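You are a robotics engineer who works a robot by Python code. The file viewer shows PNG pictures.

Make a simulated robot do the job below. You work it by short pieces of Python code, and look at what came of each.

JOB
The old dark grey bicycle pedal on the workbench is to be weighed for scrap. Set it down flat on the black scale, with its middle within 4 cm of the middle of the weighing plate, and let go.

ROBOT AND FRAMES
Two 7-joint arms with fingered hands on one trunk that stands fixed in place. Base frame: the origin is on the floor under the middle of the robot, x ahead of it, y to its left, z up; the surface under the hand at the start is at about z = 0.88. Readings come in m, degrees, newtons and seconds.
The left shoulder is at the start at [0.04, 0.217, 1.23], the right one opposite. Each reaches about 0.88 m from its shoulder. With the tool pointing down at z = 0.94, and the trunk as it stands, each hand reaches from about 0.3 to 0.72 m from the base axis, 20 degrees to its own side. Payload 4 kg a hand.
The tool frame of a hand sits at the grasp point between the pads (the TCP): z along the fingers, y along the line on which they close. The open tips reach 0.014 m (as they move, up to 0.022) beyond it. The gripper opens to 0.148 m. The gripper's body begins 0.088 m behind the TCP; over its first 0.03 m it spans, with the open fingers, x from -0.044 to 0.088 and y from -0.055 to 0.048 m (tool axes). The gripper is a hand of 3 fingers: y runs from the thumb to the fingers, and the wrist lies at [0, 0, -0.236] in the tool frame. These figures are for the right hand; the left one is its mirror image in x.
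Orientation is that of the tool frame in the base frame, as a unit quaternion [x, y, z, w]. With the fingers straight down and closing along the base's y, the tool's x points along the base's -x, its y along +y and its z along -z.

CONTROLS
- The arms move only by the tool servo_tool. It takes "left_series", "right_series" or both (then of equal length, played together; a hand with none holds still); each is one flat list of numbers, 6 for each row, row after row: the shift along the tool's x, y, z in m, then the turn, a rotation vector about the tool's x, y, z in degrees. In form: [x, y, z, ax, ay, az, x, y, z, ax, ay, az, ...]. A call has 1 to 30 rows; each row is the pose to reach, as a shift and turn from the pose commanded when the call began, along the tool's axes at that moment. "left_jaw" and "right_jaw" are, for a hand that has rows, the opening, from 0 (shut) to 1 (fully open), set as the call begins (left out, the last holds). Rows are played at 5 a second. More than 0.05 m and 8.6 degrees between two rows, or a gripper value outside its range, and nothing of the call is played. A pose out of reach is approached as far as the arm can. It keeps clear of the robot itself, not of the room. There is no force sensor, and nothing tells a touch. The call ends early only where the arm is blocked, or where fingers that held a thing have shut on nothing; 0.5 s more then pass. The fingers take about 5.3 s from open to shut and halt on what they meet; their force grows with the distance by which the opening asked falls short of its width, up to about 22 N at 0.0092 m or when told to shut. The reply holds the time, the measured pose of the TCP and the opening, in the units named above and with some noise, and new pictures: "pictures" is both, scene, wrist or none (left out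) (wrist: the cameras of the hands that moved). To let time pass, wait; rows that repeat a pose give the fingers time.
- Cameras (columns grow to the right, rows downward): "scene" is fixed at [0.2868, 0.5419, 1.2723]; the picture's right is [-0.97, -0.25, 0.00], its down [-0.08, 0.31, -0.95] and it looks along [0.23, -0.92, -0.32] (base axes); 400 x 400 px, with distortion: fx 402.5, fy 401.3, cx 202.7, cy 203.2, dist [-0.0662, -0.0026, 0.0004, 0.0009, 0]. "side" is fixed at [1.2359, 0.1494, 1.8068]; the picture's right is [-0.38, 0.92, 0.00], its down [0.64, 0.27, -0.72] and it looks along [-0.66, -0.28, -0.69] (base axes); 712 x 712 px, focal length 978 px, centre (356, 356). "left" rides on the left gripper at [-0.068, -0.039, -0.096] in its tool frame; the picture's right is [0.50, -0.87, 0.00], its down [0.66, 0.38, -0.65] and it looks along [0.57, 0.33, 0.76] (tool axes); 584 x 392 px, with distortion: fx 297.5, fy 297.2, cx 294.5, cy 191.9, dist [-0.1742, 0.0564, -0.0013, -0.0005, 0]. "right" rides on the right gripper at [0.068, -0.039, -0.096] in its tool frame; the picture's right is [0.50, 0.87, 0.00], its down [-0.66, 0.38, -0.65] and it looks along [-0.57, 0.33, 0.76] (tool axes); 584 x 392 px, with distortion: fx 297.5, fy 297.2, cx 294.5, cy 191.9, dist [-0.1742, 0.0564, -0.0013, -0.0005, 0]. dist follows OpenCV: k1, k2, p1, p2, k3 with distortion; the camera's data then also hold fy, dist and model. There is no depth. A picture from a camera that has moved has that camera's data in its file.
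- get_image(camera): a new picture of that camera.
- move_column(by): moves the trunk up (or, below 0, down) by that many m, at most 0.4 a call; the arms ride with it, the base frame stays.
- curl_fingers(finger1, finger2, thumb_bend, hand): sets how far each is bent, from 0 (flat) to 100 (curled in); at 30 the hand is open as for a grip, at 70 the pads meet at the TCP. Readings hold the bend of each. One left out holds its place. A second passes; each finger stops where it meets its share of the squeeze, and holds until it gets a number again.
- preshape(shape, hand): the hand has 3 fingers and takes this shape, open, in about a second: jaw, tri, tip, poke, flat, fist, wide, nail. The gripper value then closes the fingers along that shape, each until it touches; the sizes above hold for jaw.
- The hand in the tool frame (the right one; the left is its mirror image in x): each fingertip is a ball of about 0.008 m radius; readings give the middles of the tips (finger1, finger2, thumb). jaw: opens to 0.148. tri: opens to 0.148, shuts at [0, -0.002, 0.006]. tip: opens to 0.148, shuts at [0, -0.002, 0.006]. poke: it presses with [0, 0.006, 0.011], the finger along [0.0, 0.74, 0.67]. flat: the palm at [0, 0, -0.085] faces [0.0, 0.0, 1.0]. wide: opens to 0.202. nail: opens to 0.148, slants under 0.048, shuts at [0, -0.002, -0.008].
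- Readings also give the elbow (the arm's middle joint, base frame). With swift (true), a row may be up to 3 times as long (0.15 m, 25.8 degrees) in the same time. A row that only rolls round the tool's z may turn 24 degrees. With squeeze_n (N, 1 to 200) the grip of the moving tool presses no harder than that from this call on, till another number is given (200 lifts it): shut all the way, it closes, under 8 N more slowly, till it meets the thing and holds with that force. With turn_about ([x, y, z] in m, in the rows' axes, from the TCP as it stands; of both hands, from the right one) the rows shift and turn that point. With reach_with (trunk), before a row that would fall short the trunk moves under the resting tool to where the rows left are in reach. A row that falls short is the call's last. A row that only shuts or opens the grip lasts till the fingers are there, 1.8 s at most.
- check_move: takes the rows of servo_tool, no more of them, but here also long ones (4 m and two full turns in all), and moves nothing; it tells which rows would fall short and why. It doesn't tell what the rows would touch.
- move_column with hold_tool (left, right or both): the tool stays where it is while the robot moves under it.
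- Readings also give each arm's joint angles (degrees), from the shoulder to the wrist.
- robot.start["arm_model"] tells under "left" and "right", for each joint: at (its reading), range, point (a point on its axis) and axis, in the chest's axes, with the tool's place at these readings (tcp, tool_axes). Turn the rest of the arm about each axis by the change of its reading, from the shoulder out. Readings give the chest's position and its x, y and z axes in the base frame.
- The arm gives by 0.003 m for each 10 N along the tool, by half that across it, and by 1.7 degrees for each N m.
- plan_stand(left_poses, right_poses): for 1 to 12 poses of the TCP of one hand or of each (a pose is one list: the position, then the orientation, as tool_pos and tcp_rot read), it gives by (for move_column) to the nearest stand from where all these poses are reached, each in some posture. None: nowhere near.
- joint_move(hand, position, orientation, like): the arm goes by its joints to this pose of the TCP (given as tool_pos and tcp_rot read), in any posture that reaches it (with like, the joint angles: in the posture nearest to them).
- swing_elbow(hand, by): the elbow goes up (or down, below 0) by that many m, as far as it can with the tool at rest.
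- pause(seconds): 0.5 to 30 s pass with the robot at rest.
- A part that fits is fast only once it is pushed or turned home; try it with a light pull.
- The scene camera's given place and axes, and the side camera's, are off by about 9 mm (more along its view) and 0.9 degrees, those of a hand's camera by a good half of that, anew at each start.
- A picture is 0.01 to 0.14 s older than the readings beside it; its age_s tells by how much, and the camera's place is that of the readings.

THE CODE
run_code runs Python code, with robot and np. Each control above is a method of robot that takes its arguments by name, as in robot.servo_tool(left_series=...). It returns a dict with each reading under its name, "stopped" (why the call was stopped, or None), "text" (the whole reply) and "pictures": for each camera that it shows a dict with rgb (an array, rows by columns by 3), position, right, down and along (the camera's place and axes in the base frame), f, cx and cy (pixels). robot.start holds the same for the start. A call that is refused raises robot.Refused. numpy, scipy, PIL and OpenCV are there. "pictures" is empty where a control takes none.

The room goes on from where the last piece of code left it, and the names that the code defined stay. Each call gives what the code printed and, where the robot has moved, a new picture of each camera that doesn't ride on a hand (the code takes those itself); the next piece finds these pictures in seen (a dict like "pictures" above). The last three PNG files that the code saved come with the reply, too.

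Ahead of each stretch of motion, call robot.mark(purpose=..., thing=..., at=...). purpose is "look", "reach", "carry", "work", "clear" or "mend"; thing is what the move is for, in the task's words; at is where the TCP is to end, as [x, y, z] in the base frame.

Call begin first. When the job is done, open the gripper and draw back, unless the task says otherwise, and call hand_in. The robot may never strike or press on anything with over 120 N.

Request:
begin()

```text
The code runs in /workdir/runs/start0.
time: 0.0
left_tool_pos: [0.5164, -0.0045, 1.1425]
left_tcp_rot: [0.0, 1.0, 0.001, 0.0]
left_gripper_width: 0.1478
left_shape: jaw
left_bend: [30.0, 30.0, 30.0]
left_fingertips: [[-0.0708, 0.0406, 0.0051], [0.0712, 0.0409, 0.0062], [0.0003, -0.0827, 0.0055]]
left_joint angles: [109.5, 9.3, -93.0, 77.8, -109.7, 115.4, -59.6]
left_elbow: [0.3863, 0.248, 1.3513]
right_tool_pos: [0.4097, -0.4887, 1.1414]
right_tcp_rot: [0.0, 1.0, 0.001, 0.0]
right_gripper_width: 0.1477
right_shape: jaw
right_bend: [30.0, 30.0, 30.0]
right_fingertips: [[0.0712, 0.0408, 0.0064], [-0.0709, 0.0409, 0.0063], [-0.0005, -0.0823, 0.0062]]
right_joint angles: [-20.0, 118.0, 20.7, 96.6, -96.4, 103.0, 73.4]
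right_elbow: [0.129, -0.5334, 1.3937]
trunk travel left (down, up): [-0.4, 0.105]
chest position: [0.0054, -0.0009, 1.2294]
chest axes: [[1.0, 0.0004, -0.0042], [-0.0004, 1.0, 0.002], [0.0042, -0.002, 1.0]]
at 0 s; pictures: scene, side
```

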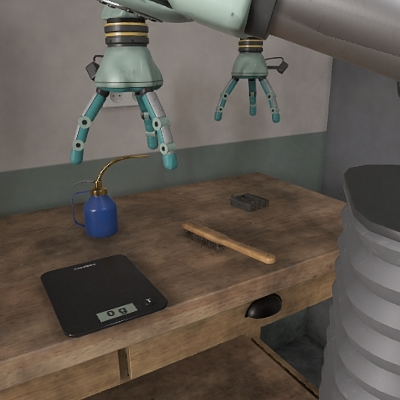

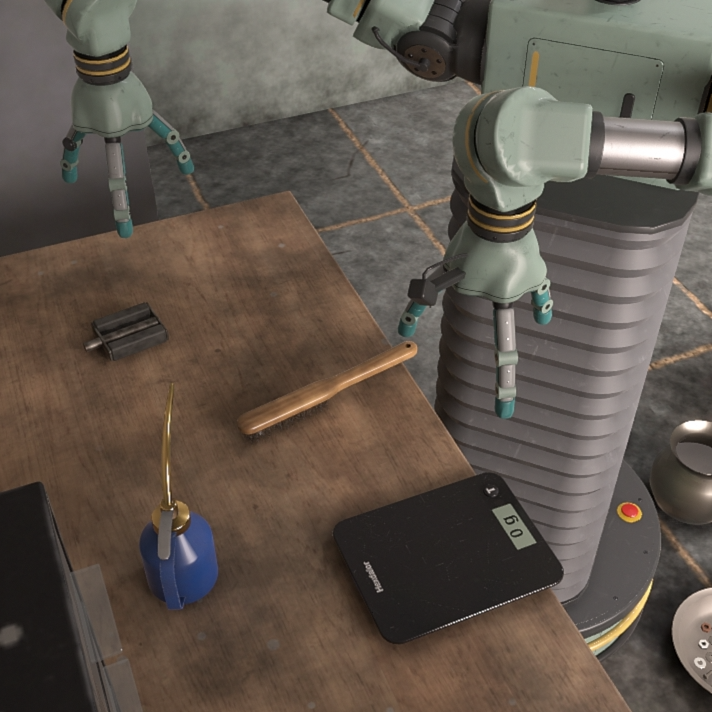

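```python
from PIL import Image
import cv2
print(robot.start.keys())
P={}
for c in ['scene','side','left','right']:
    r=robot.get_image(camera=c)
    p=r['pictures'][c]; P[c]=p
    print(c,{k:v for k,v in p.items() if k!='rgb'})
    Image.fromarray(p['rgb']).save(f'{c}0.png')
def crop(p,box,s,name):
    im=Image.fromarray(p['rgb']).crop(box); im=im.resize((im.width*s,im.height*s),Image.BICUBIC); im.save(name)
crop(P['side'],(60,270,200,390),7,'c1.png')
print(robot.start['arm_model'])
```

```text
dict_keys(['stopped', 'text', 'time', 'left_tool_pos', 'left_tcp_rot', 'left_gripper_width', 'left_shape', 'left_bend', 'left_fingertips', 'left_joint angles', 'left_elbow', 'right_tool_pos', 'right_tcp_rot', 'right_gripper_width', 'right_shape', 'right_bend', 'right_fingertips', 'right_joint angles', 'right_elbow', 'trunk travel left (down, up)', 'chest position', 'chest axes', 'pictures', 'arm_model'])
scene {'position': array([0.2868, 0.5419, 1.2723]), 'right': array([-0.9687, -0.2481,  0.    ]), 'down': array([-0.0805,  0.3144, -0.9459]), 'along': array([ 0.2347, -0.9163, -0.3246]), 'f': 402.5, 'cx': 202.7, 'cy': 203.2, 'fy': 401.3, 'dist': array([-0.0662, -0.0026,  0.0004,  0.0009,  0.    ]), 'model': 'radial', 'age_s': 0.025}
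side {'position': array([1.2359, 0.1494, 1.8068]), 'right': array([-0.3828,  0.9238,  0.    ]), 'down': array([ 0.6415,  0.2658, -0.7196]), 'along': array([-0.6648, -0.2754, -0.6944]), 'f': 978.1, 'cx': 356.0, 'cy': 356.0, 'age_s': 0.04}
left {'position': array([ 0.5854, -0.0415,  1.2388]), 'right': array([-0.4992, -0.8665, -0.    ]), 'down': array([-0.6544,  0.3769,  0.6555]), 'along': array([-0.568 ,  0.3272, -0.7552]), 'f': 297.5, 'cx': 294.5, 'cy': 191.9, 'fy': 297.2, 'dist': array([-0.1742,  0.0564, -0.0013, -0.0005,  0.    ]), 'model': 'radial', 'age_s': 0.018}
right {'position': array([ 0.3411, -0.5268,  1.2388]), 'right': array([-0.4992,  0.8664,  0.001 ]), 'down': array([0.6557, 0.377 , 0.6543]), 'along': array([ 0.5664,  0.3273, -0.7563]), 'f': 297.5, 'cx': 294.5, 'cy': 191.9, 'fy': 297.2, 'dist': array([-0.1742,  0.0564, -0.0013, -0.0005,  0.    ]), 'model': 'radial', 'age_s': 0.037}
{'left': {'at': [109.54, 9.29, -93.02, 77.83, -109.7, 115.41, -59.61], 'range': [[-66.0, 170.0], [-23.0, 147.0], [-147.0, 147.0], [2.0, 144.0], [-164.0, 164.0], [-164.0, 164.0], [-172.0, 172.0]], 'point': [[0.0349, 0.1489, 0.0007], [0.0349, 0.219, 0.0005], [0.1366, 0.2368, 0.0371], [0.3792, 0.2486, 0.1226], [0.4375, 0.177, 0.1392], [0.5058, 0.0015, 0.1538], [0.5062, 0.0013, 0.0988]], 'axis': [[0.0, -1.0, 0.002], [-0.3383, 0.0019, 0.941], [-0.9287, -0.162, -0.3336], [0.3299, 0.0501, -0.9427], [-0.3615, 0.9292, -0.0771], [0.4339, 0.7487, 0.5012], [-0.0076, 0.003, 1.0]], 'slides': [False, False, False, False, False, False, False], 'tcp': [0.5076, 0.0008, -0.0819], 'tool_axes': [[-1.0, -0.0005, -0.0076], [-0.0004, 1.0, -0.003], [0.0076, -0.003, -1.0]]}, 'right': {'at': [-20.03, 118.05, 20.71, 96.65, -96.37, 103.0, 73.43], 'range': [[-66.0, 170.0], [-23.0, 147.0], [-147.0, 147.0], [2.0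, 144.0], [-164.0, 164.0], [-164.0, 164.0], [-172.0, 172.0]], 'point': [[0.0349, -0.1439, 0.0013], [0.0349, -0.2141, 0.0014], [0.0523, -0.3107, 0.0501], [0.1227, -0.5311, 0.1629], [0.2162, -0.5331, 0.1695], [0.3977, -0.4826, 0.1554], [0.3982, -0.4828, 0.1004]], 'axis': [[0.0, -1.0, 0.002], [-0.9409, 0.0007, 0.3386], [0.1592, -0.8817, 0.4442], [-0.0532, 0.4416, 0.8956], [0.9608, 0.2671, -0.0746], [0.2514, 0.8283, -0.5007], [0.008, -0.0031, -1.0]], 'slides': [False, False, False, False, False, False, False], 'tcp': [0.3996, -0.4834, -0.0803], 'tool_axes': [[-1.0, 0.0006, -0.008], [0.0006, 1.0, -0.0031], [0.008, -0.0031, -1.0]]}}
at 0 s; pictures: left0.png, right0.png, c1.png
```

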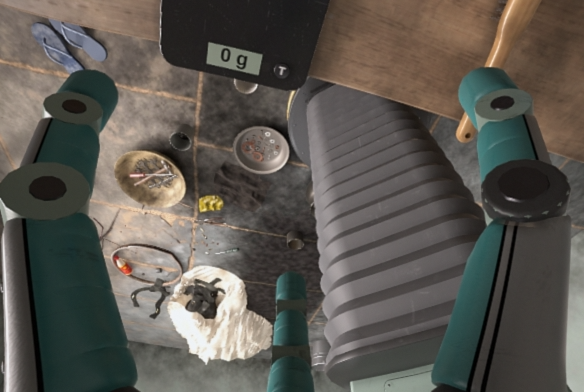

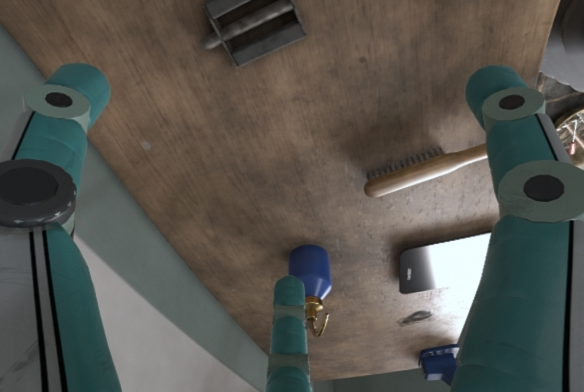

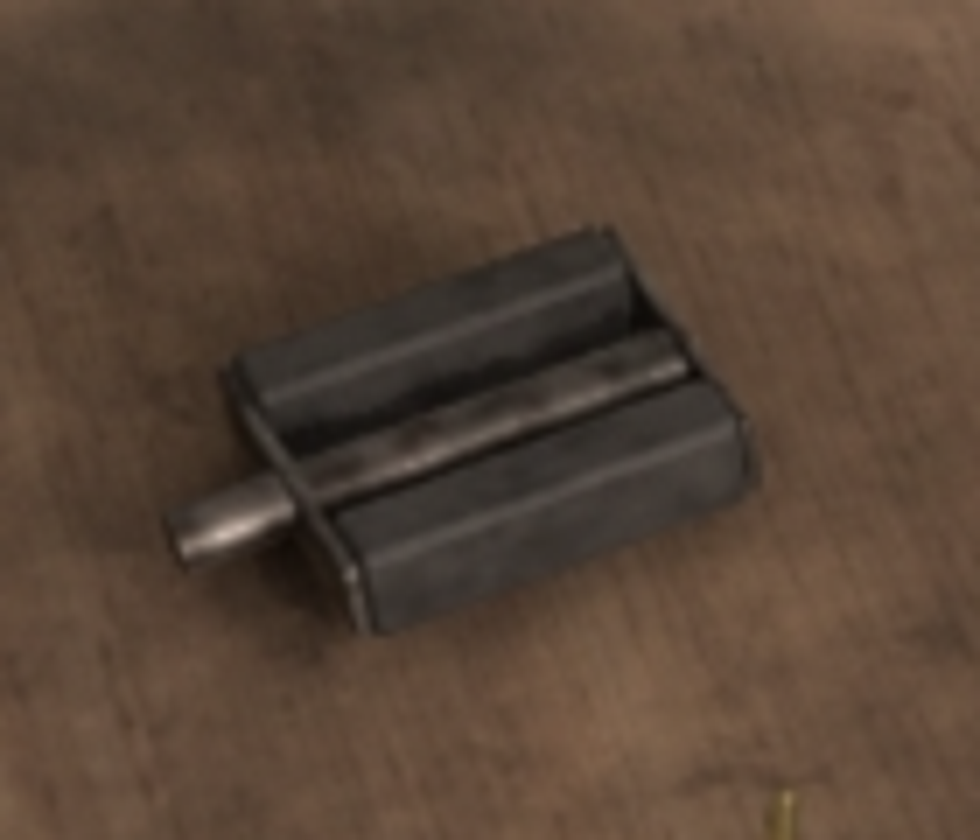

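```python
crop(P['scene'],(215,180,285,225),12,'c1.png')
crop(P['right'],(190,0,330,90),7,'c2.png')
crop(P['scene'],(25,240,185,350),6,'c3.png')
```

```text
at 0 s; pictures: c1.png, c2.png, c3.png
```

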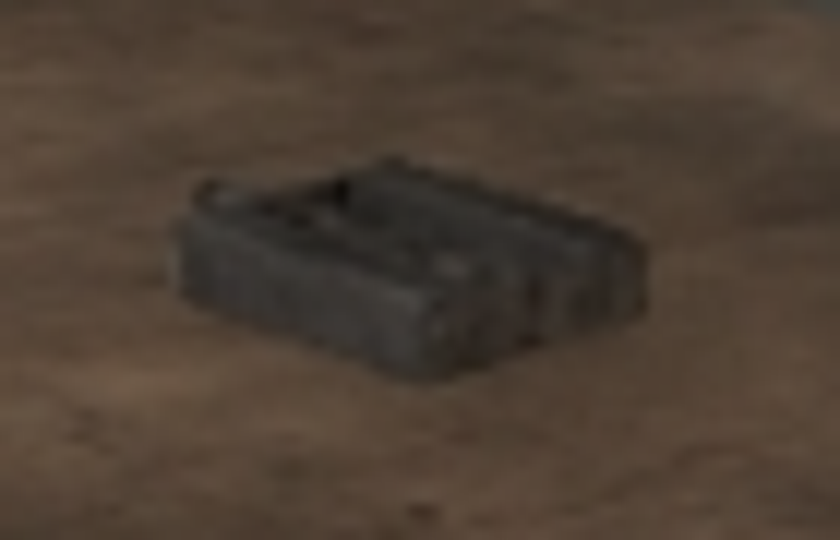

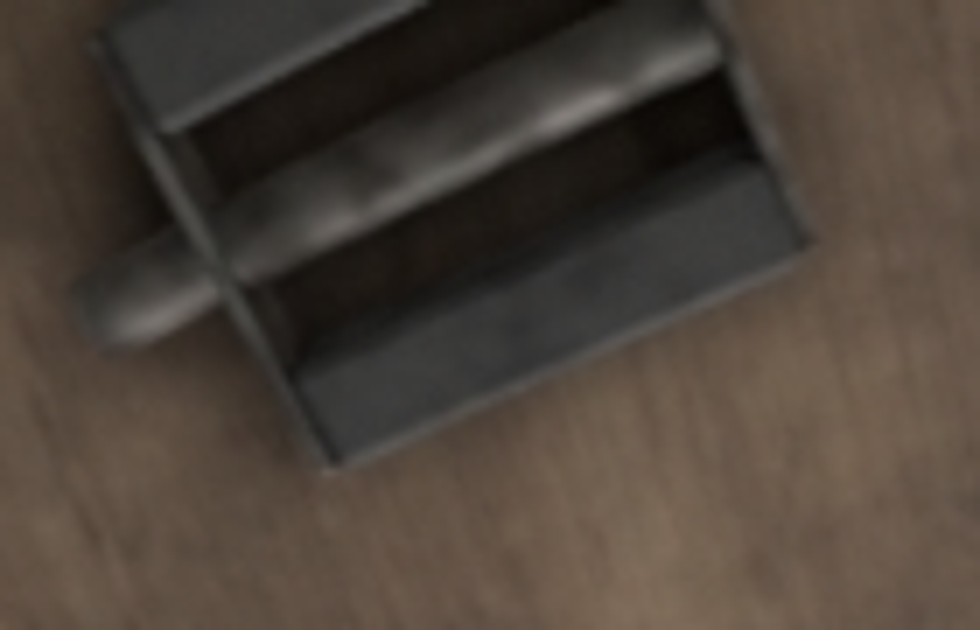

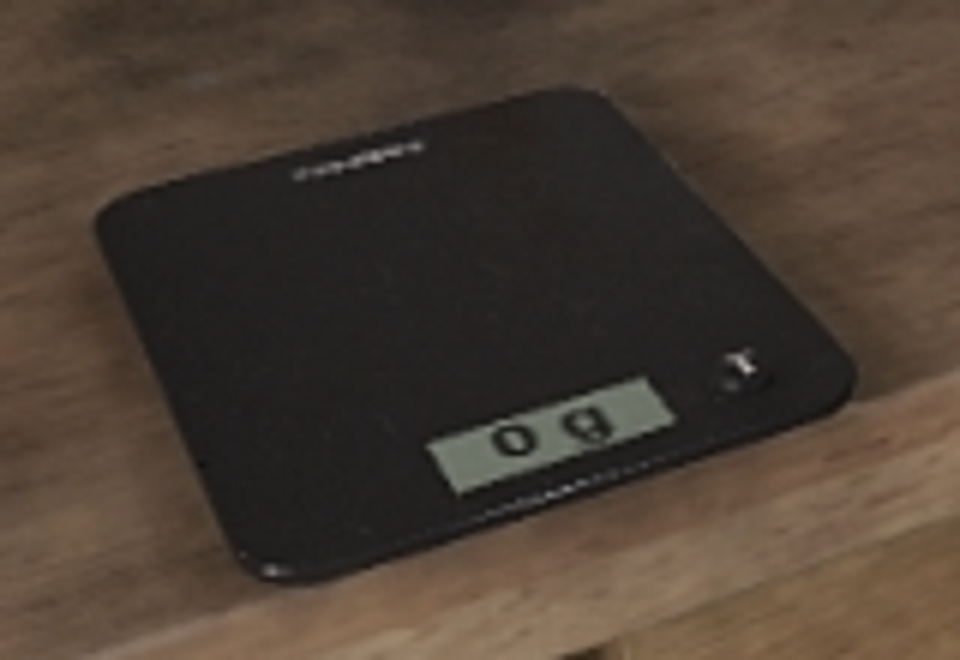

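```python
crop(P['side'],(320,460,580,660),4,'c4.png')
crop(P['left'],(140,0,350,110),5,'c5.png')
```

```text
at 0 s; pictures: c4.png, c5.png
```

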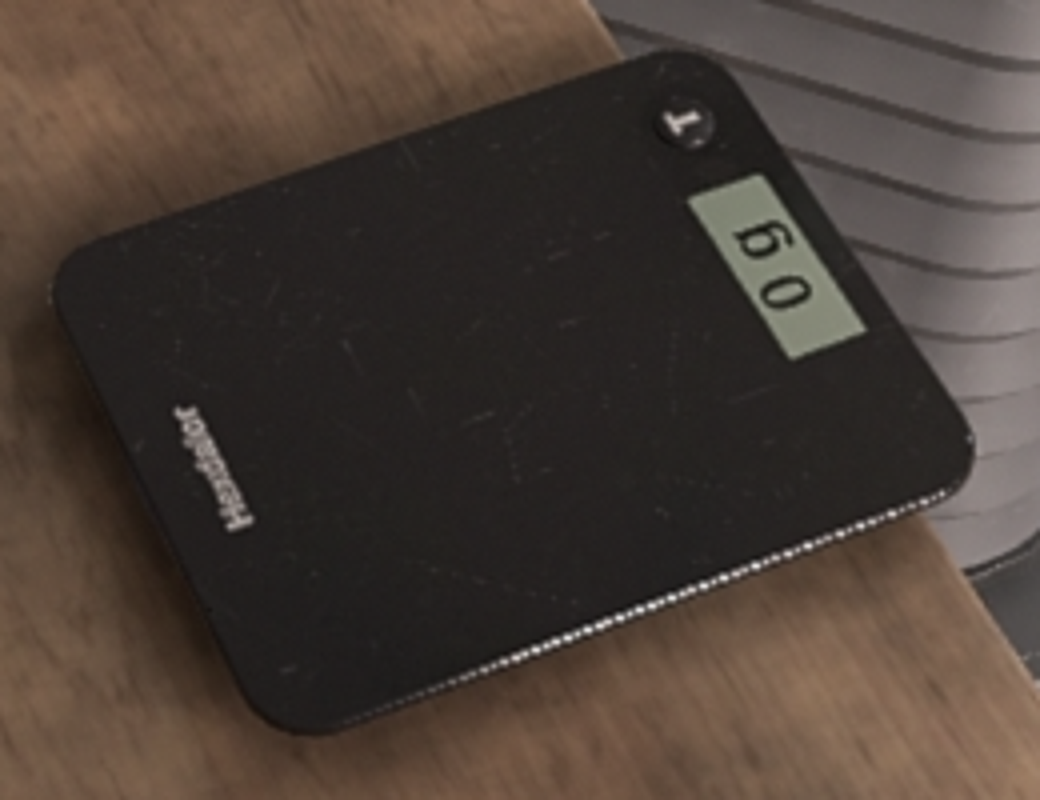

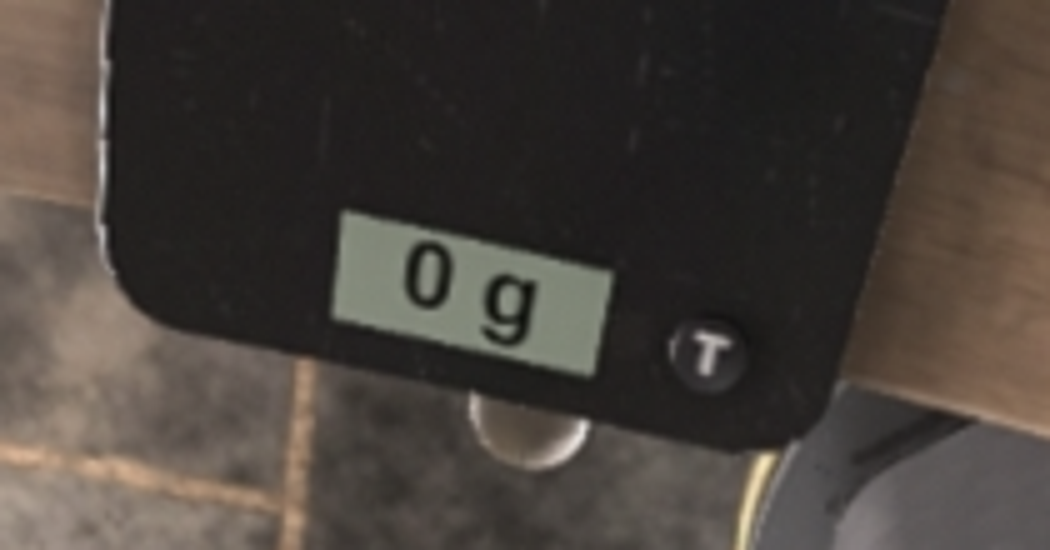

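```python
from scipy.spatial.transform import Rotation as Rot
np.set_printoptions(precision=4,suppress=True)
def Km(p): return np.array([[p['f'],0,p['cx']],[0,p.get('fy',p['f']),p['cy']],[0,0,1.]])
def ray(p,uv):
    d=np.array(p.get('dist',np.zeros(5)),float)
    n=cv2.undistortPointsIter(np.array([[uv]],float),Km(p),d,None,None,(3,100,1e-9))[0,0]
    v=n[0]*np.array(p['right'])+n[1]*np.array(p['down'])+np.array(p['along'])
    return np.array(p['position']),v/np.linalg.norm(v)
def onz(p,uv,z):
    o,v=ray(p,uv); return o+v*(z-o[2])/v[2]
def proj(p,X):
    X=np.atleast_2d(X)-p['position']
    c=np.stack([X@p['right'],X@p['down'],X@p['along']],1)
    return cv2.projectPoints(c,np.zeros(3),np.zeros(3),Km(p),np.array(p.get('dist',np.zeros(5)),float))[0][:,0]
def tri(obs):
    A=np.zeros((3,3));b=np.zeros(3)
    for p,uv in obs:
        o,v=ray(p,uv);M=np.eye(3)-np.outer(v,v);A+=M;b+=M@o
    X=np.linalg.solve(A,b)
    return X,[np.round(proj(p,X)[0]-uv,1) for p,uv in obs]
def C(box,s): return lambda x,y:np.array([box[0]+x/s-0.5,box[1]+y/s-0.5])
sd=C((320,460),4); sc=C((25,240),6); lf=C((140,0),5)
feat={'dTL':(sd(790,361),sc(427,445),lf(343,209)),'dTR':(sd(687,198),sc(643,376),lf(615,272)),'dBR':(sd(760,174),sc(678,423),lf(592,378)),'dBL':(sd(867,332),sc(457,495),lf(331,318)),'T':(sd(683,122),sc(742,363),lf(710,353))}
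for k,(a,b,c) in feat.items():
    print(k,tri([(P['side'],a),(P['scene'],b),(P['left'],c)]))
    print('   ',tri([(P['side'],a),(P['scene'],b)])[0],tri([(P['left'],c),(P['scene'],b)])[0])
sd2=C((60,270),7); sc2=C((215,180),12); rt=C((190,0),7)
feat2={'A':(sd2(355,570),sc2(182,222),rt(330,470)),'B':(sd2(742,420),sc2(430,298),rt(812,243)),'D':(sd2(230,365),sc2(390,160),rt(98,38))}
for k,(a,b,c) in feat2.items():
    print(k,tri([(P['side'],a),(P['scene'],b),(P['right'],c)]))
    print('   ',tri([(P['side'],a),(P['scene'],b)])[0],tri([(P['right'],c),(P['scene'],b)])[0],tri([(P['right'],c),(P['side'],a)])[0])
print('tip',tri([(P['side'],sd2(177,537)),(P['right'],rt(90,318))]))
for z in (0.895,0.905,0.915):
    print(z,[onz(P['side'],sd2(*q),z) for q in [(355,570),(742,420),(608,228),(230,365)]])
    print(z,[onz(P['right'],rt(*q),z) for q in [(330,470),(812,243),(98,38)]])
```

```text
dTL (array([0.5766, 0.0734, 0.9053]), [array([ 3.1, -8.5]), array([0.8, 3.3]), array([-3.7, -9.9])])
    [0.5839 0.0699 0.904 ] [0.5708 0.0756 0.9139]
dTR (array([0.5349, 0.0307, 0.9072]), [array([ 2.9, -8.4]), array([0.7, 2.8]), array([-3.2, -9.6])])
    [0.5416 0.0275 0.9054] [0.5298 0.0334 0.9158]
dBR (array([0.5178, 0.0478, 0.9068]), [array([ 3.2, -8.6]), array([0.6, 2.7]), array([-2.9, -9.4])])
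    [0.5244 0.0442 0.9042] [0.5128 0.0505 0.9152]
dBL (array([0.5592, 0.0905, 0.9055]), [array([ 3. , -8.4]), array([0.8, 3.1]), array([-3.4, -9.2])])
    [0.5662 0.0871 0.9036] [0.5537 0.0926 0.9136]
T (array([0.5102, 0.0218, 0.91  ]), [array([ 2.9, -8.9]), array([0.5, 2.7]), array([-3. , -9.6])])
    [0.5167 0.0184 0.9075] [0.5053 0.0246 0.9187]
A (array([ 0.4761, -0.528 ,  0.9028]), [array([-2.5, -7.5]), array([1.9, 4.4]), array([-2.2, 10.3])])
    [ 0.4852 -0.5172  0.9122] [ 0.472  -0.53    0.9115] [ 0.471  -0.531   0.8832]
B (array([ 0.4095, -0.4797,  0.9055]), [array([-1.5, -8.9]), array([2.3, 4.7]), array([-5.1, 12.7])])
    [ 0.4207 -0.4702  0.9139] [ 0.4052 -0.4822  0.9159] [ 0.4012 -0.4815  0.8822]
D (array([ 0.4338, -0.5845,  0.904 ]), [array([-2.7, -8.7]), array([2.2, 4.4]), array([-2.1, 13.6])])
    [ 0.4447 -0.5717  0.9133] [ 0.4296 -0.5852  0.9146] [ 0.4259 -0.5914  0.8788]
tip (array([ 0.4689, -0.5771,  0.8738]), [array([-0.7, -0.1]), array([ 1. , -0.1])])
0.895 [array([ 0.4809, -0.5225,  0.895 ]), array([ 0.415 , -0.4755,  0.895 ]), array([ 0.3751, -0.5303,  0.895 ]), array([ 0.4399, -0.5779,  0.895 ])]
0.895 [array([ 0.4666, -0.5308,  0.895 ]), array([ 0.397 , -0.4804,  0.895 ]), array([ 0.4224, -0.589 ,  0.895 ])]
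0.905 [array([ 0.4891, -0.5151,  0.905 ]), array([ 0.424 , -0.4686,  0.905 ]), array([ 0.3845, -0.5228,  0.905 ]), array([ 0.4486, -0.5699,  0.905 ])]
0.905 [array([ 0.463 , -0.5307,  0.905 ]), array([ 0.3953, -0.4817,  0.905 ]), array([ 0.42  , -0.5872,  0.905 ])]
0.915 [array([ 0.4974, -0.5077,  0.915 ]), array([ 0.433 , -0.4618,  0.915 ]), array([ 0.394 , -0.5154,  0.915 ]), array([ 0.4573, -0.562 ,  0.915 ])]
0.915 [array([ 0.4593, -0.5306,  0.915 ]), array([ 0.3937, -0.4831,  0.915 ]), array([ 0.4177, -0.5854,  0.915 ])]
at 0 s; pictures: none, as the robot has not moved
```

```python
S=robot.start
def tipsW(r,h):
    R=Rot.from_quat(r[h+'_tcp_rot']); return np.array(r[h+'_tool_pos'])+R.apply(np.array(r[h+'_fingertips']))
from PIL import ImageDraw
def over(p,box,s,pts,name=None):
    im=Image.fromarray(p['rgb']).crop(box); im=im.resize((im.width*s,im.height*s),Image.BICUBIC)
    d=ImageDraw.Draw(im)
    for u,v in proj(p,pts):
        x=(u+.5-box[0])*s;y=(v+.5-box[1])*s
        d.ellipse([x-3,y-3,x+3,y+3],fill='red')
    if name: im.save(name)
    return im
T=np.vstack([tipsW(S,'left'),tipsW(S,'right')]);print(T)
print(proj(P['side'],T),proj(P['scene'],T))
over(P['side'],(40,120,220,260),6,T,'c1.png')
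over(P['side'],(385,280,565,430),6,T,'c2.png')
over(P['scene'],(55,85,295,185),5,T,'c3.png')
```

```text
[[ 0.5872  0.0361  1.1375]
 [ 0.4452  0.0364  1.1364]
 [ 0.5161 -0.0872  1.1368]
 [ 0.3385 -0.4479  1.1351]
 [ 0.4806 -0.4478  1.1352]
 [ 0.4102 -0.571   1.135 ]]
[[507.5468 393.3298]
 [545.7259 303.5382]
 [411.239  314.7686]
 [190.0657 155.9439]
 [129.3345 217.9036]
 [ 74.4333 164.405 ]] [[ 88.1894 164.7974]
 [181.9972 171.4502]
 [163.3621 150.8698]
 [283.9746 126.3225]
 [225.9896 124.1044]
 [260.1245 119.1448]]
at 0 s; pictures: c1.png, c2.png, c3.png
```

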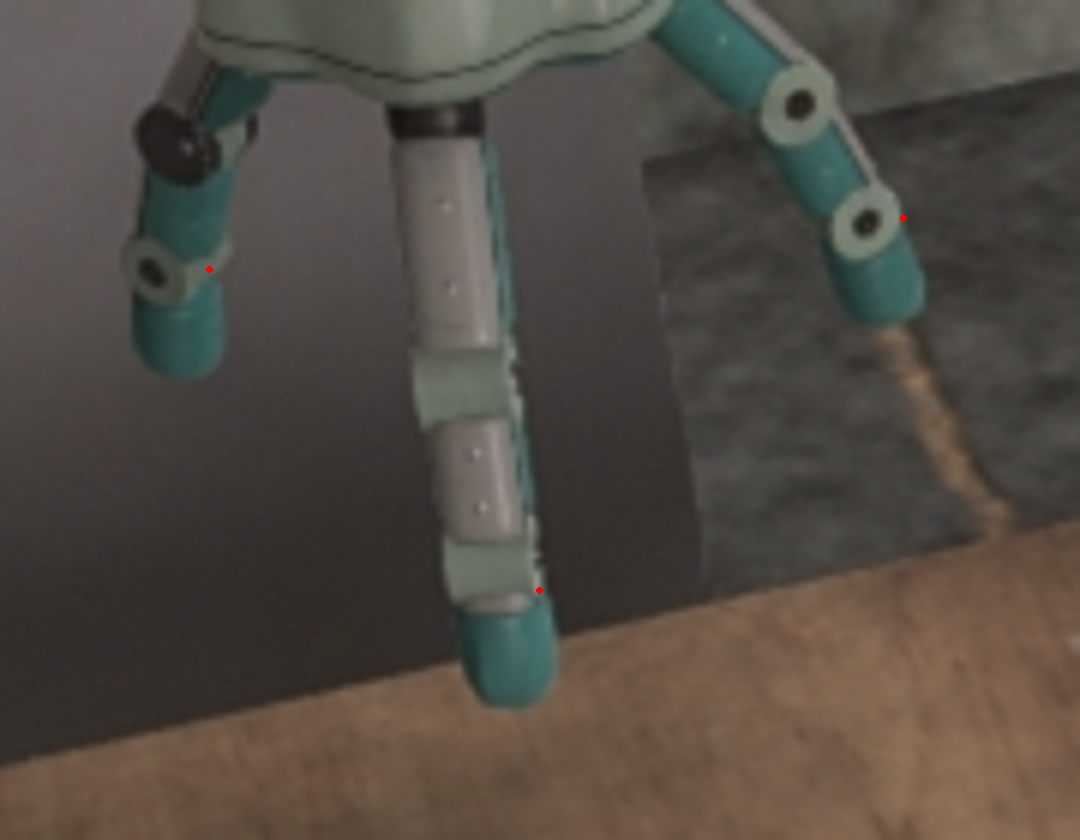

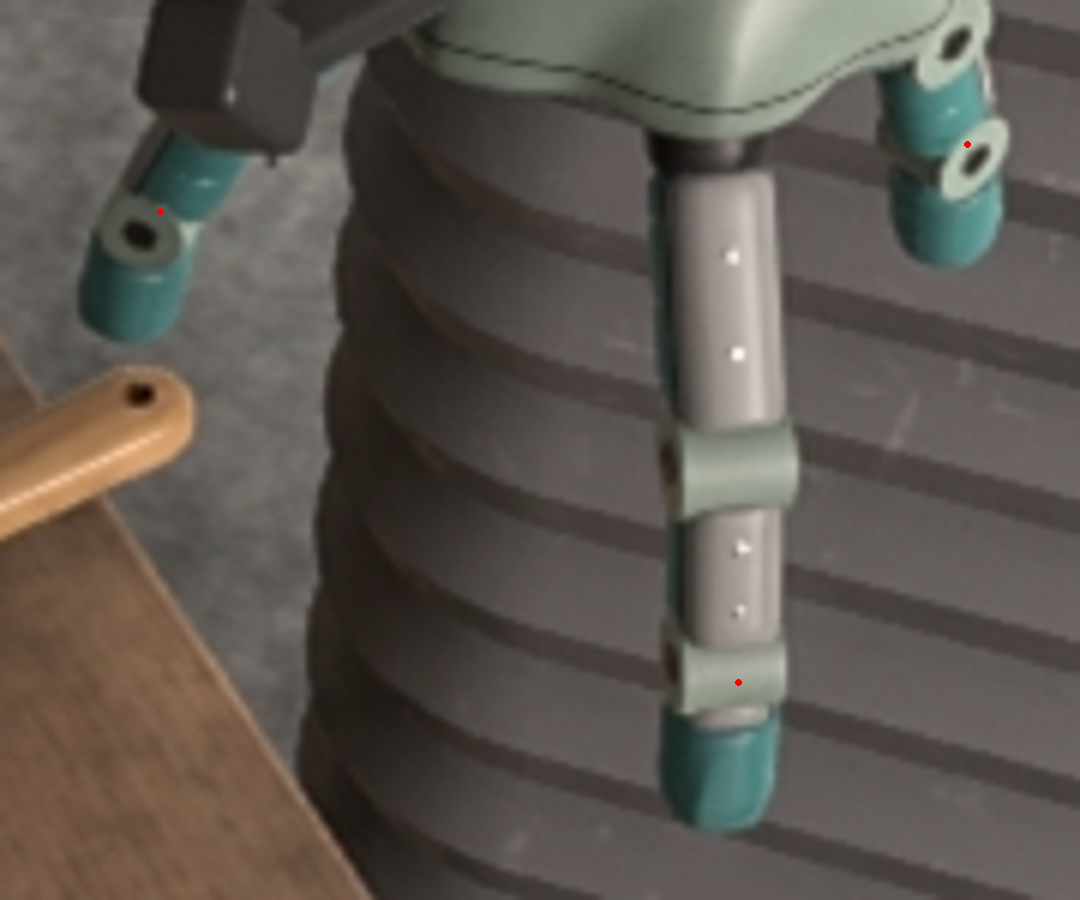

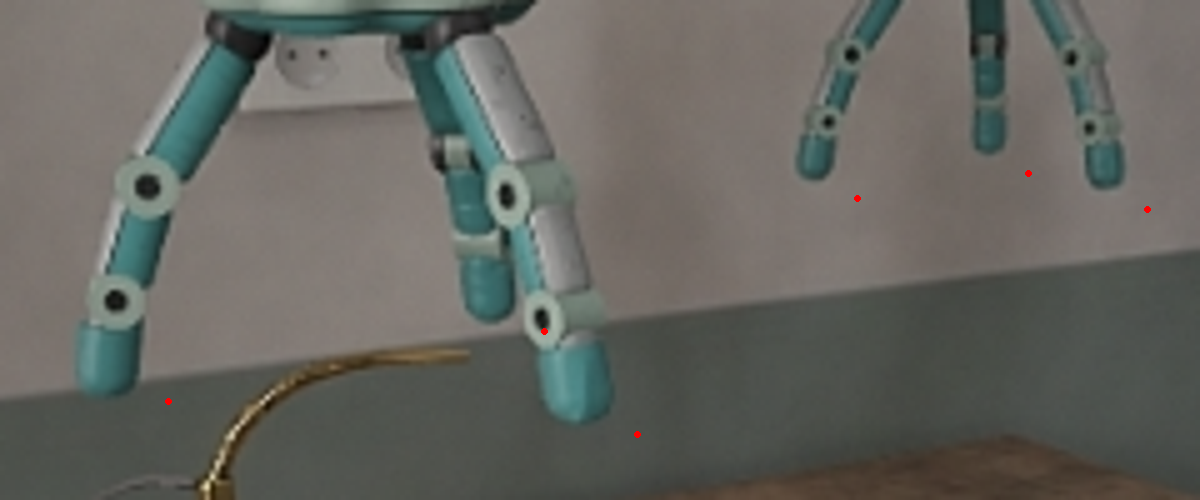

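```python
from scipy.optimize import least_squares
a=C((40,120),6);b=C((385,280),6);c=C((55,85),5)
known=[('side',T[0],b(717,783)),('side',T[1],b(945,222)),('side',T[2],b(128,296)),('side',T[3],a(883,287)),('side',T[4],a(512,667)),('side',T[5],a(180,340)),
('scene',T[0],c(106,369)),('scene',T[1],c(578,392)),('scene',T[2],c(488,299)),('scene',T[3],c(1106,172)),('scene',T[4],c(814,164)),('scene',T[5],c(989,139))]
def adj(p,x):
    q=dict(p);R=Rot.from_rotvec(x[3:])
    B=np.stack([p['right'],p['down'],p['along']],1)
    B2=B@R.as_matrix()
    q['position']=p['position']+B@x[:3];q['right'],q['down'],q['along']=B2.T
    return q
fe=[[('side',v[0]),('scene',v[1]),('left',v[2])] for v in feat.values()]+[[('side',v[0]),('scene',v[1]),('right',v[2])] for v in feat2.values()]
fe.append([('side',sd2(177,537)),('right',rt(90,318))])
fe.append([('side',b(140,394)),('left',np.array([466.5,133.]))]) # brush hole
fe.append([('side',sd2(787,793)),('scene',c(470,356))]) # spout tip
names=list(feat)+list(feat2)+['tip','hole','spout']
cams=['side','scene','left','right']
X0=[tri([(P[c_],u) for c_,u in f])[0] for f in fe]
def res(x):
    Q={c_:adj(P[c_],x[6*i:6*i+6]) for i,c_ in enumerate(cams)}
    r=[]
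    for i,c_ in enumerate(cams):
        k=1 if i<2 else .55
        r+=list(x[6*i:6*i+3]/(np.array([.006,.006,.01])*k))+list(x[6*i+3:6*i+6]/(np.radians(.7)*k))
    for c_,X,u in known: r+=list((proj(Q[c_],X)[0]-u)/1.0)
    for j,f in enumerate(fe):
        X=x[24+3*j:27+3*j]
        for c_,u in f: r+=list((proj(Q[c_],X)[0]-u)/0.8)
    return np.array(r)
sol=least_squares(res,np.concatenate([np.zeros(24)]+X0),loss='soft_l1')
x=sol.x;print(x[:24].reshape(4,6));print(np.round(sol.fun,1))
for j,n in enumerate(names):print(n,x[24+3*j:27+3*j])
CX={c_:x[6*i:6*i+6] for i,c_ in enumerate(cams)}
Q={c_:adj(P[c_],CX[c_]) for c_ in cams}
over(Q['right'],(0,0,584,392),2,T[3:],'c1.png');over(Q['left'],(0,0,584,392),2,T[:3],'c2.png')
```

```text
[[ 0.0028 -0.0071  0.0047  0.0074  0.0018 -0.0019]
 [ 0.0119  0.0067  0.0031 -0.0084  0.0062  0.0148]
 [ 0.004  -0.0017 -0.0001  0.002   0.0056  0.0012]
 [ 0.0021 -0.0019  0.0082  0.0011  0.003   0.0023]]
[ 0.5 -1.2  0.5  0.6  0.1 -0.2  2.   1.1  0.3 -0.7  0.5  1.2  1.2 -0.5
 -0.   0.3  0.8  0.2  0.6 -0.6  1.5  0.2  0.5  0.3 -0.5 -1.4  0.1  1.2
  1.2 -0.  -0.7  0.7 -0.3 -0.3  0.4  0.1  0.3  0.1 -0.1  0.5  0.6 -0.4
 -0.1 -0.1  0.2  0.2 -0.1 -0.  -0.  -0.3 -0.4  0.2  0.1 -0.  -0.2  0.2
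  0.1 -0.2 -0.   0.2  0.4  0.1  0.2 -0.2  0.1 -0.2 -0.  -0.1 -0.3  0.1
  0.2  0.1 -0.  -0.1  0.2  0.  -0.2 -0.1 -0.2  0.1 -0.5 -0.3  0.3 -0.2
  0.5 -0.2  0.3  0.3 -0.5  0.2 -0.  -0.  -0.2  0.   0.  -0.  -0.4 -0.1
  0.3 -0.   0.1  0.   0.1 -0.   0.   0.1  0.1 -0.1]
dTL [0.5648 0.0712 0.9013]
dTR [0.5224 0.0284 0.9019]
dBR [0.5051 0.0458 0.9014]
dBL [0.5473 0.0885 0.9014]
T [0.4971 0.0194 0.9038]
A [ 0.463  -0.5257  0.9004]
B [ 0.3965 -0.4778  0.9014]
D [ 0.4208 -0.5819  0.8999]
tip [ 0.4615 -0.5693  0.8924]
hole [ 0.3413 -0.1429  0.9439]
spout [ 0.616  -0.3167  1.062 ]
at 0 s; pictures: c1.png, c2.png
```

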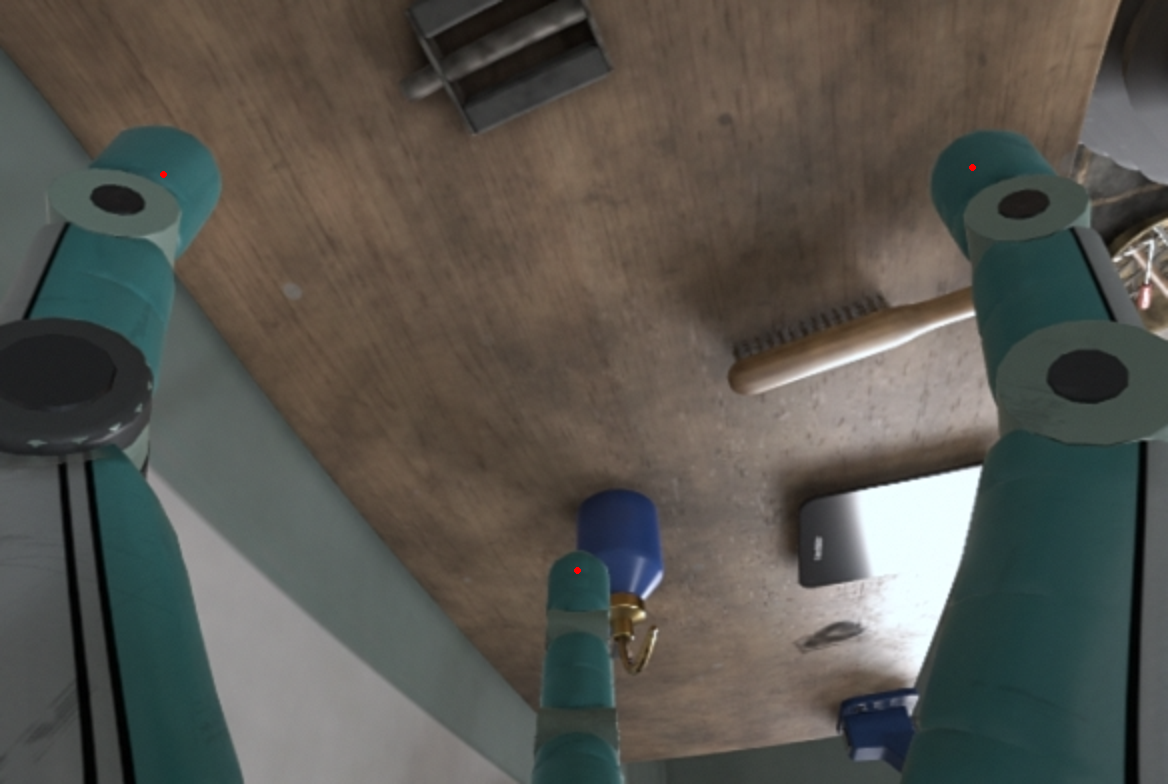

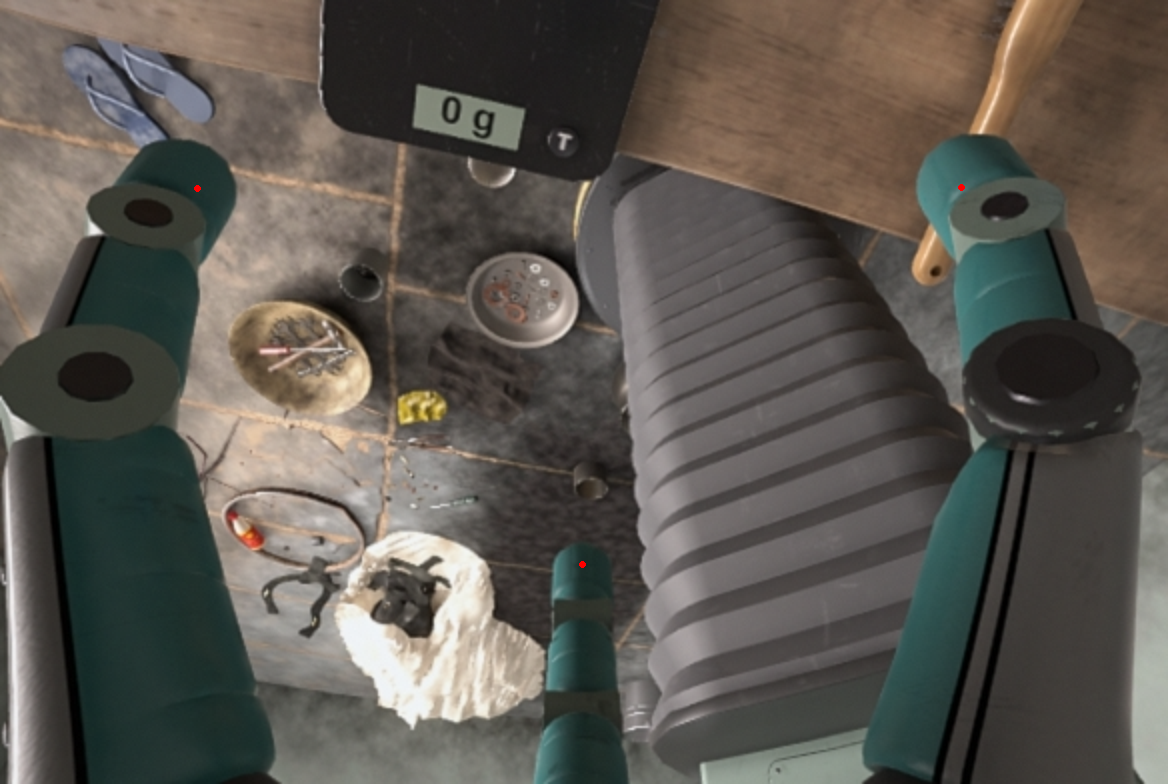

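```python
def topview(p,z,xr,yr,res=0.001):
    xs=np.arange(xr[1],xr[0],-res);ys=np.arange(yr[1],yr[0],-res)
    G=np.array([[x_,y_,z] for x_ in xs for y_ in ys])
    uv=proj(p,G).reshape(len(xs),len(ys),2).astype(np.float32)
    return cv2.remap(p['rgb'],uv[...,0],uv[...,1],cv2.INTER_CUBIC)
Image.fromarray(topview(Q['side'],0.9015,(0.15,0.95),(-0.75,0.3))).save('c1.png')
tv=[topview(Q[c_],0.9015,(0.42,0.78),(-0.18,0.18),0.0006) for c_ in ('side','scene')]
Image.fromarray(np.hstack(tv)).save('c2.png')
for t in tv:
    g=cv2.GaussianBlur(t,(5,5),0).astype(int)
    m=(g[...,0]<52).astype(np.uint8)
    m=cv2.morphologyEx(m,cv2.MORPH_OPEN,np.ones((9,9),np.uint8))
    cs,_=cv2.findContours(m,cv2.RETR_EXTERNAL,cv2.CHAIN_APPROX_NONE)
    rr=cv2.minAreaRect(max(cs,key=cv2.contourArea));print(0.78-rr[0][1]*.0006,0.18-rr[0][0]*.0006,np.array(rr[1])*.0006,rr[2])
cn=np.array([onz(Q['side'],sd2(*q),0.9005) for q in [(355,570),(742,420),(608,228),(230,365)]]);print(cn,cn.mean(0))
print('bottom',tri([(Q['side'],sd2(366,634)),(Q['scene'],sc2(182,296))]),tri([(Q['side'],sd2(752,487)),(Q['scene'],sc2(428,382))]))
print('table corner',tri([(Q['side'],np.array([290.,191.5])),(Q['scene'],np.array([345.,203]))]))
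for z in (0.875,0.88):
  print([onz(Q['side'],np.array(u),z) for u in [(290,191.5),(630,710)]],[onz(Q['scene'],np.array(u),z) for u in [(0,364),(338,248)]])
```

```text
0.603 -0.006000018310546862 [0.1697 0.2316] 45.0
0.592553466796875 0.0017751892089843957 [0.1668 0.2227] 45.4658088684082
[[ 0.4628 -0.5254  0.9005]
 [ 0.3963 -0.4786  0.9005]
 [ 0.356  -0.5339  0.9005]
 [ 0.4214 -0.5813  0.9005]] [ 0.4091 -0.5298  0.9005]
bottom (array([ 0.4617, -0.5274,  0.8809]), [array([0.1, 0.4]), array([ 0.1, -0.1])]) (array([ 0.3968, -0.4787,  0.8821]), [array([0.1, 0.4]), array([ 0.1, -0.1])])
table corner (array([ 0.1539, -0.3989,  0.9704]), [array([ 0.3, 15.7]), array([ 5.9, -8. ])])
[array([-0.0093, -0.481 ,  0.875 ]), array([0.6896, 0.2266, 0.875 ])] [array([0.6594, 0.1803, 0.875 ]), array([ 0.1799, -0.3066,  0.875 ])]
[array([-0.0026, -0.4776,  0.88  ]), array([0.6925, 0.2261, 0.88  ])] [array([0.6545, 0.1849, 0.88  ]), array([ 0.1811, -0.2957,  0.88  ])]
at 0 s; pictures: c1.png, c2.png
```

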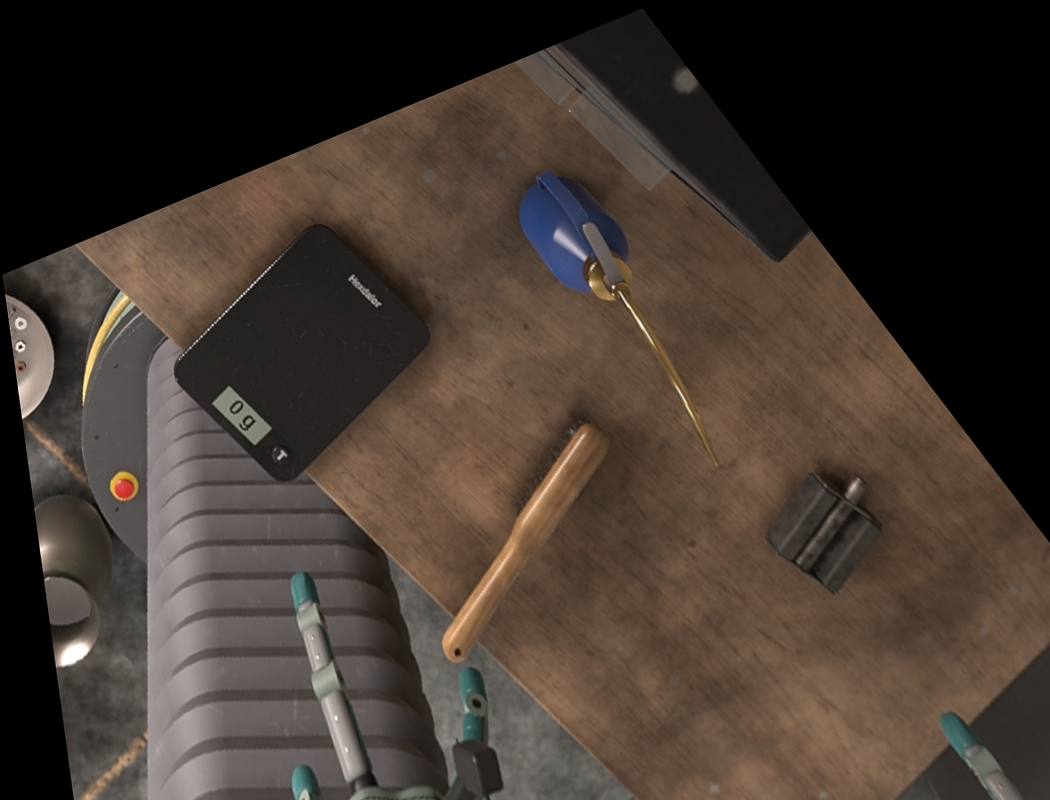

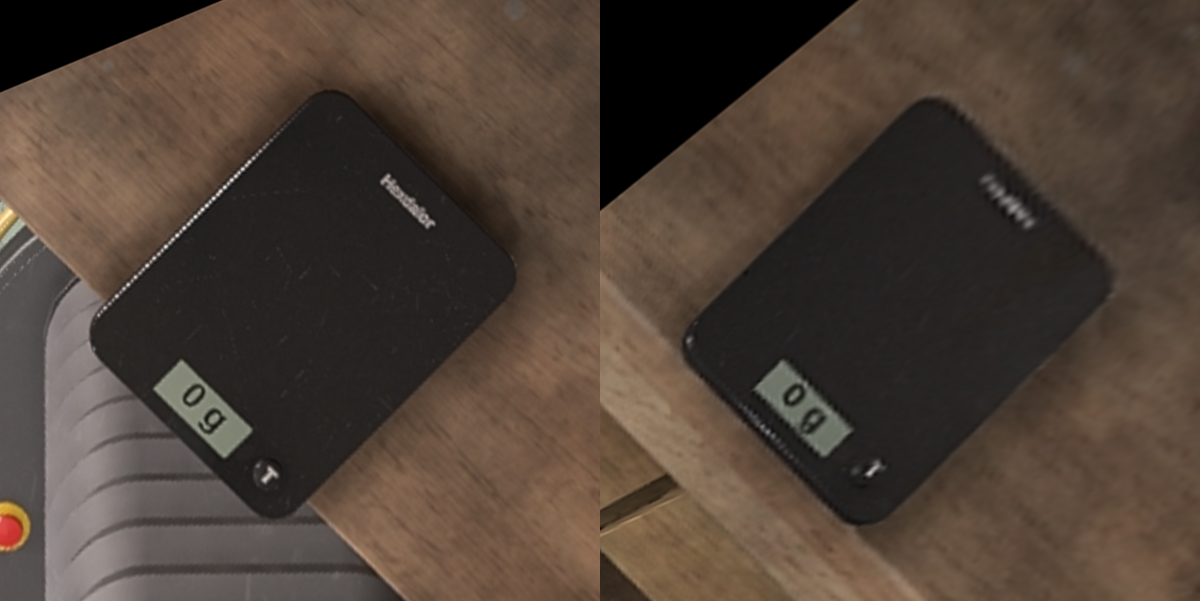

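```python
R0=Rot.from_quat([0,1,0,0])
def Ry(d): return Rot.from_euler('z',d,degrees=True)*R0
cmd={h:(np.array(S[h+'_tool_pos']),Rot.from_quat(S[h+'_tcp_rot'])) for h in ('left','right')}
def rows(h,poses):
    p0,r0=cmd[h];out=[]
    for p,r in poses:
        out+=list(r0.inv().apply(np.array(p)-p0))+list((r0.inv()*r).as_rotvec(degrees=True))
    return [float(v) for v in out]
def ease(n): t=np.arange(1,n+1)/n; return 3*t**2-2*t**3
def bez(cp,s):
    cp=[np.array(c_,float) for c_ in cp]
    while len(cp)>1: cp=[(1-s)*u+s*v for u,v in zip(cp,cp[1:])]
    return cp[0]
def path(h,cps,r1,n):
    p0,r0=cmd[h];ss=np.linspace(0,1,300);pts=np.array([bez([p0]+list(cps),s) for s in ss])
    L=np.r_[0,np.cumsum(np.linalg.norm(np.diff(pts,axis=0),axis=1))];L/=L[-1]
    rv=(r1*r0.inv()).as_rotvec()
    return [(bez([p0]+list(cps),np.interp(e,L,ss)),Rot.from_rotvec(rv*e)*r0) for e in ease(n)]
def go(left=None,right=None,**kw):
    for h,ps in (('left',left),('right',right)):
        if ps is not None: kw[h+'_series']=rows(h,ps)
    r=robot.servo_tool(**kw)
    for h,ps in (('left',left),('right',right)):
        if ps is not None: cmd[h]=(np.array(ps[-1][0]),ps[-1][1])
    print(r['text']);return r
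print(proj(Q['right'],[0.616,-0.3167,1.062]))
pr=path('right',[[0.409,-0.53,1.08],[0.409,-0.53,0.975]],Ry(-5.5),10)
pl=path('left',[[0.48,0.26,1.15]],Ry(0),10)
print(robot.check_move(left_series=rows('left',pl),right_series=rows('right',pr))['text'])
full=[pr[-1],([0.409,-0.53,0.904],Ry(-5.5)),([0.42,-0.45,1.02],Ry(-5.5)),([0.5,-0.15,1.02],Ry(-5.5)),([0.597,0,0.926],Ry(-5.5))]
print(robot.check_move(left_series=rows('left',[pl[-1]]*5),right_series=rows('right',full))['text'])
```

```text
[[328.8324 311.8349]]
every row is in reach
left fingertips at the last pose, as now bent (base frame): [[0.55, 0.303, 1.144], [0.408, 0.303, 1.144], [0.479, 0.18, 1.145]]
right fingertips at the last pose, as now bent (base frame): [[0.34, -0.481, 0.972], [0.482, -0.494, 0.972], [0.399, -0.61, 0.972]]
right hand would fall short: row 4, 5 (row 4: joint 1, 2 at its end (1 is at the shoulder); short by 0.03 m and 0.0 degrees; the last pose is in reach with the trunk moved by 0.1 m; with reach_with the robot looks for a place from which the rows are in reach)
left fingertips at the last pose, as now bent (base frame): [[0.55, 0.303, 1.144], [0.408, 0.303, 1.144], [0.479, 0.18, 1.145]]
right fingertips at the last pose, as now bent (base frame): [[0.529, 0.049, 0.922], [0.67, 0.035, 0.922], [0.587, -0.08, 0.922]]
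at 0 s; pictures: scene, side
```

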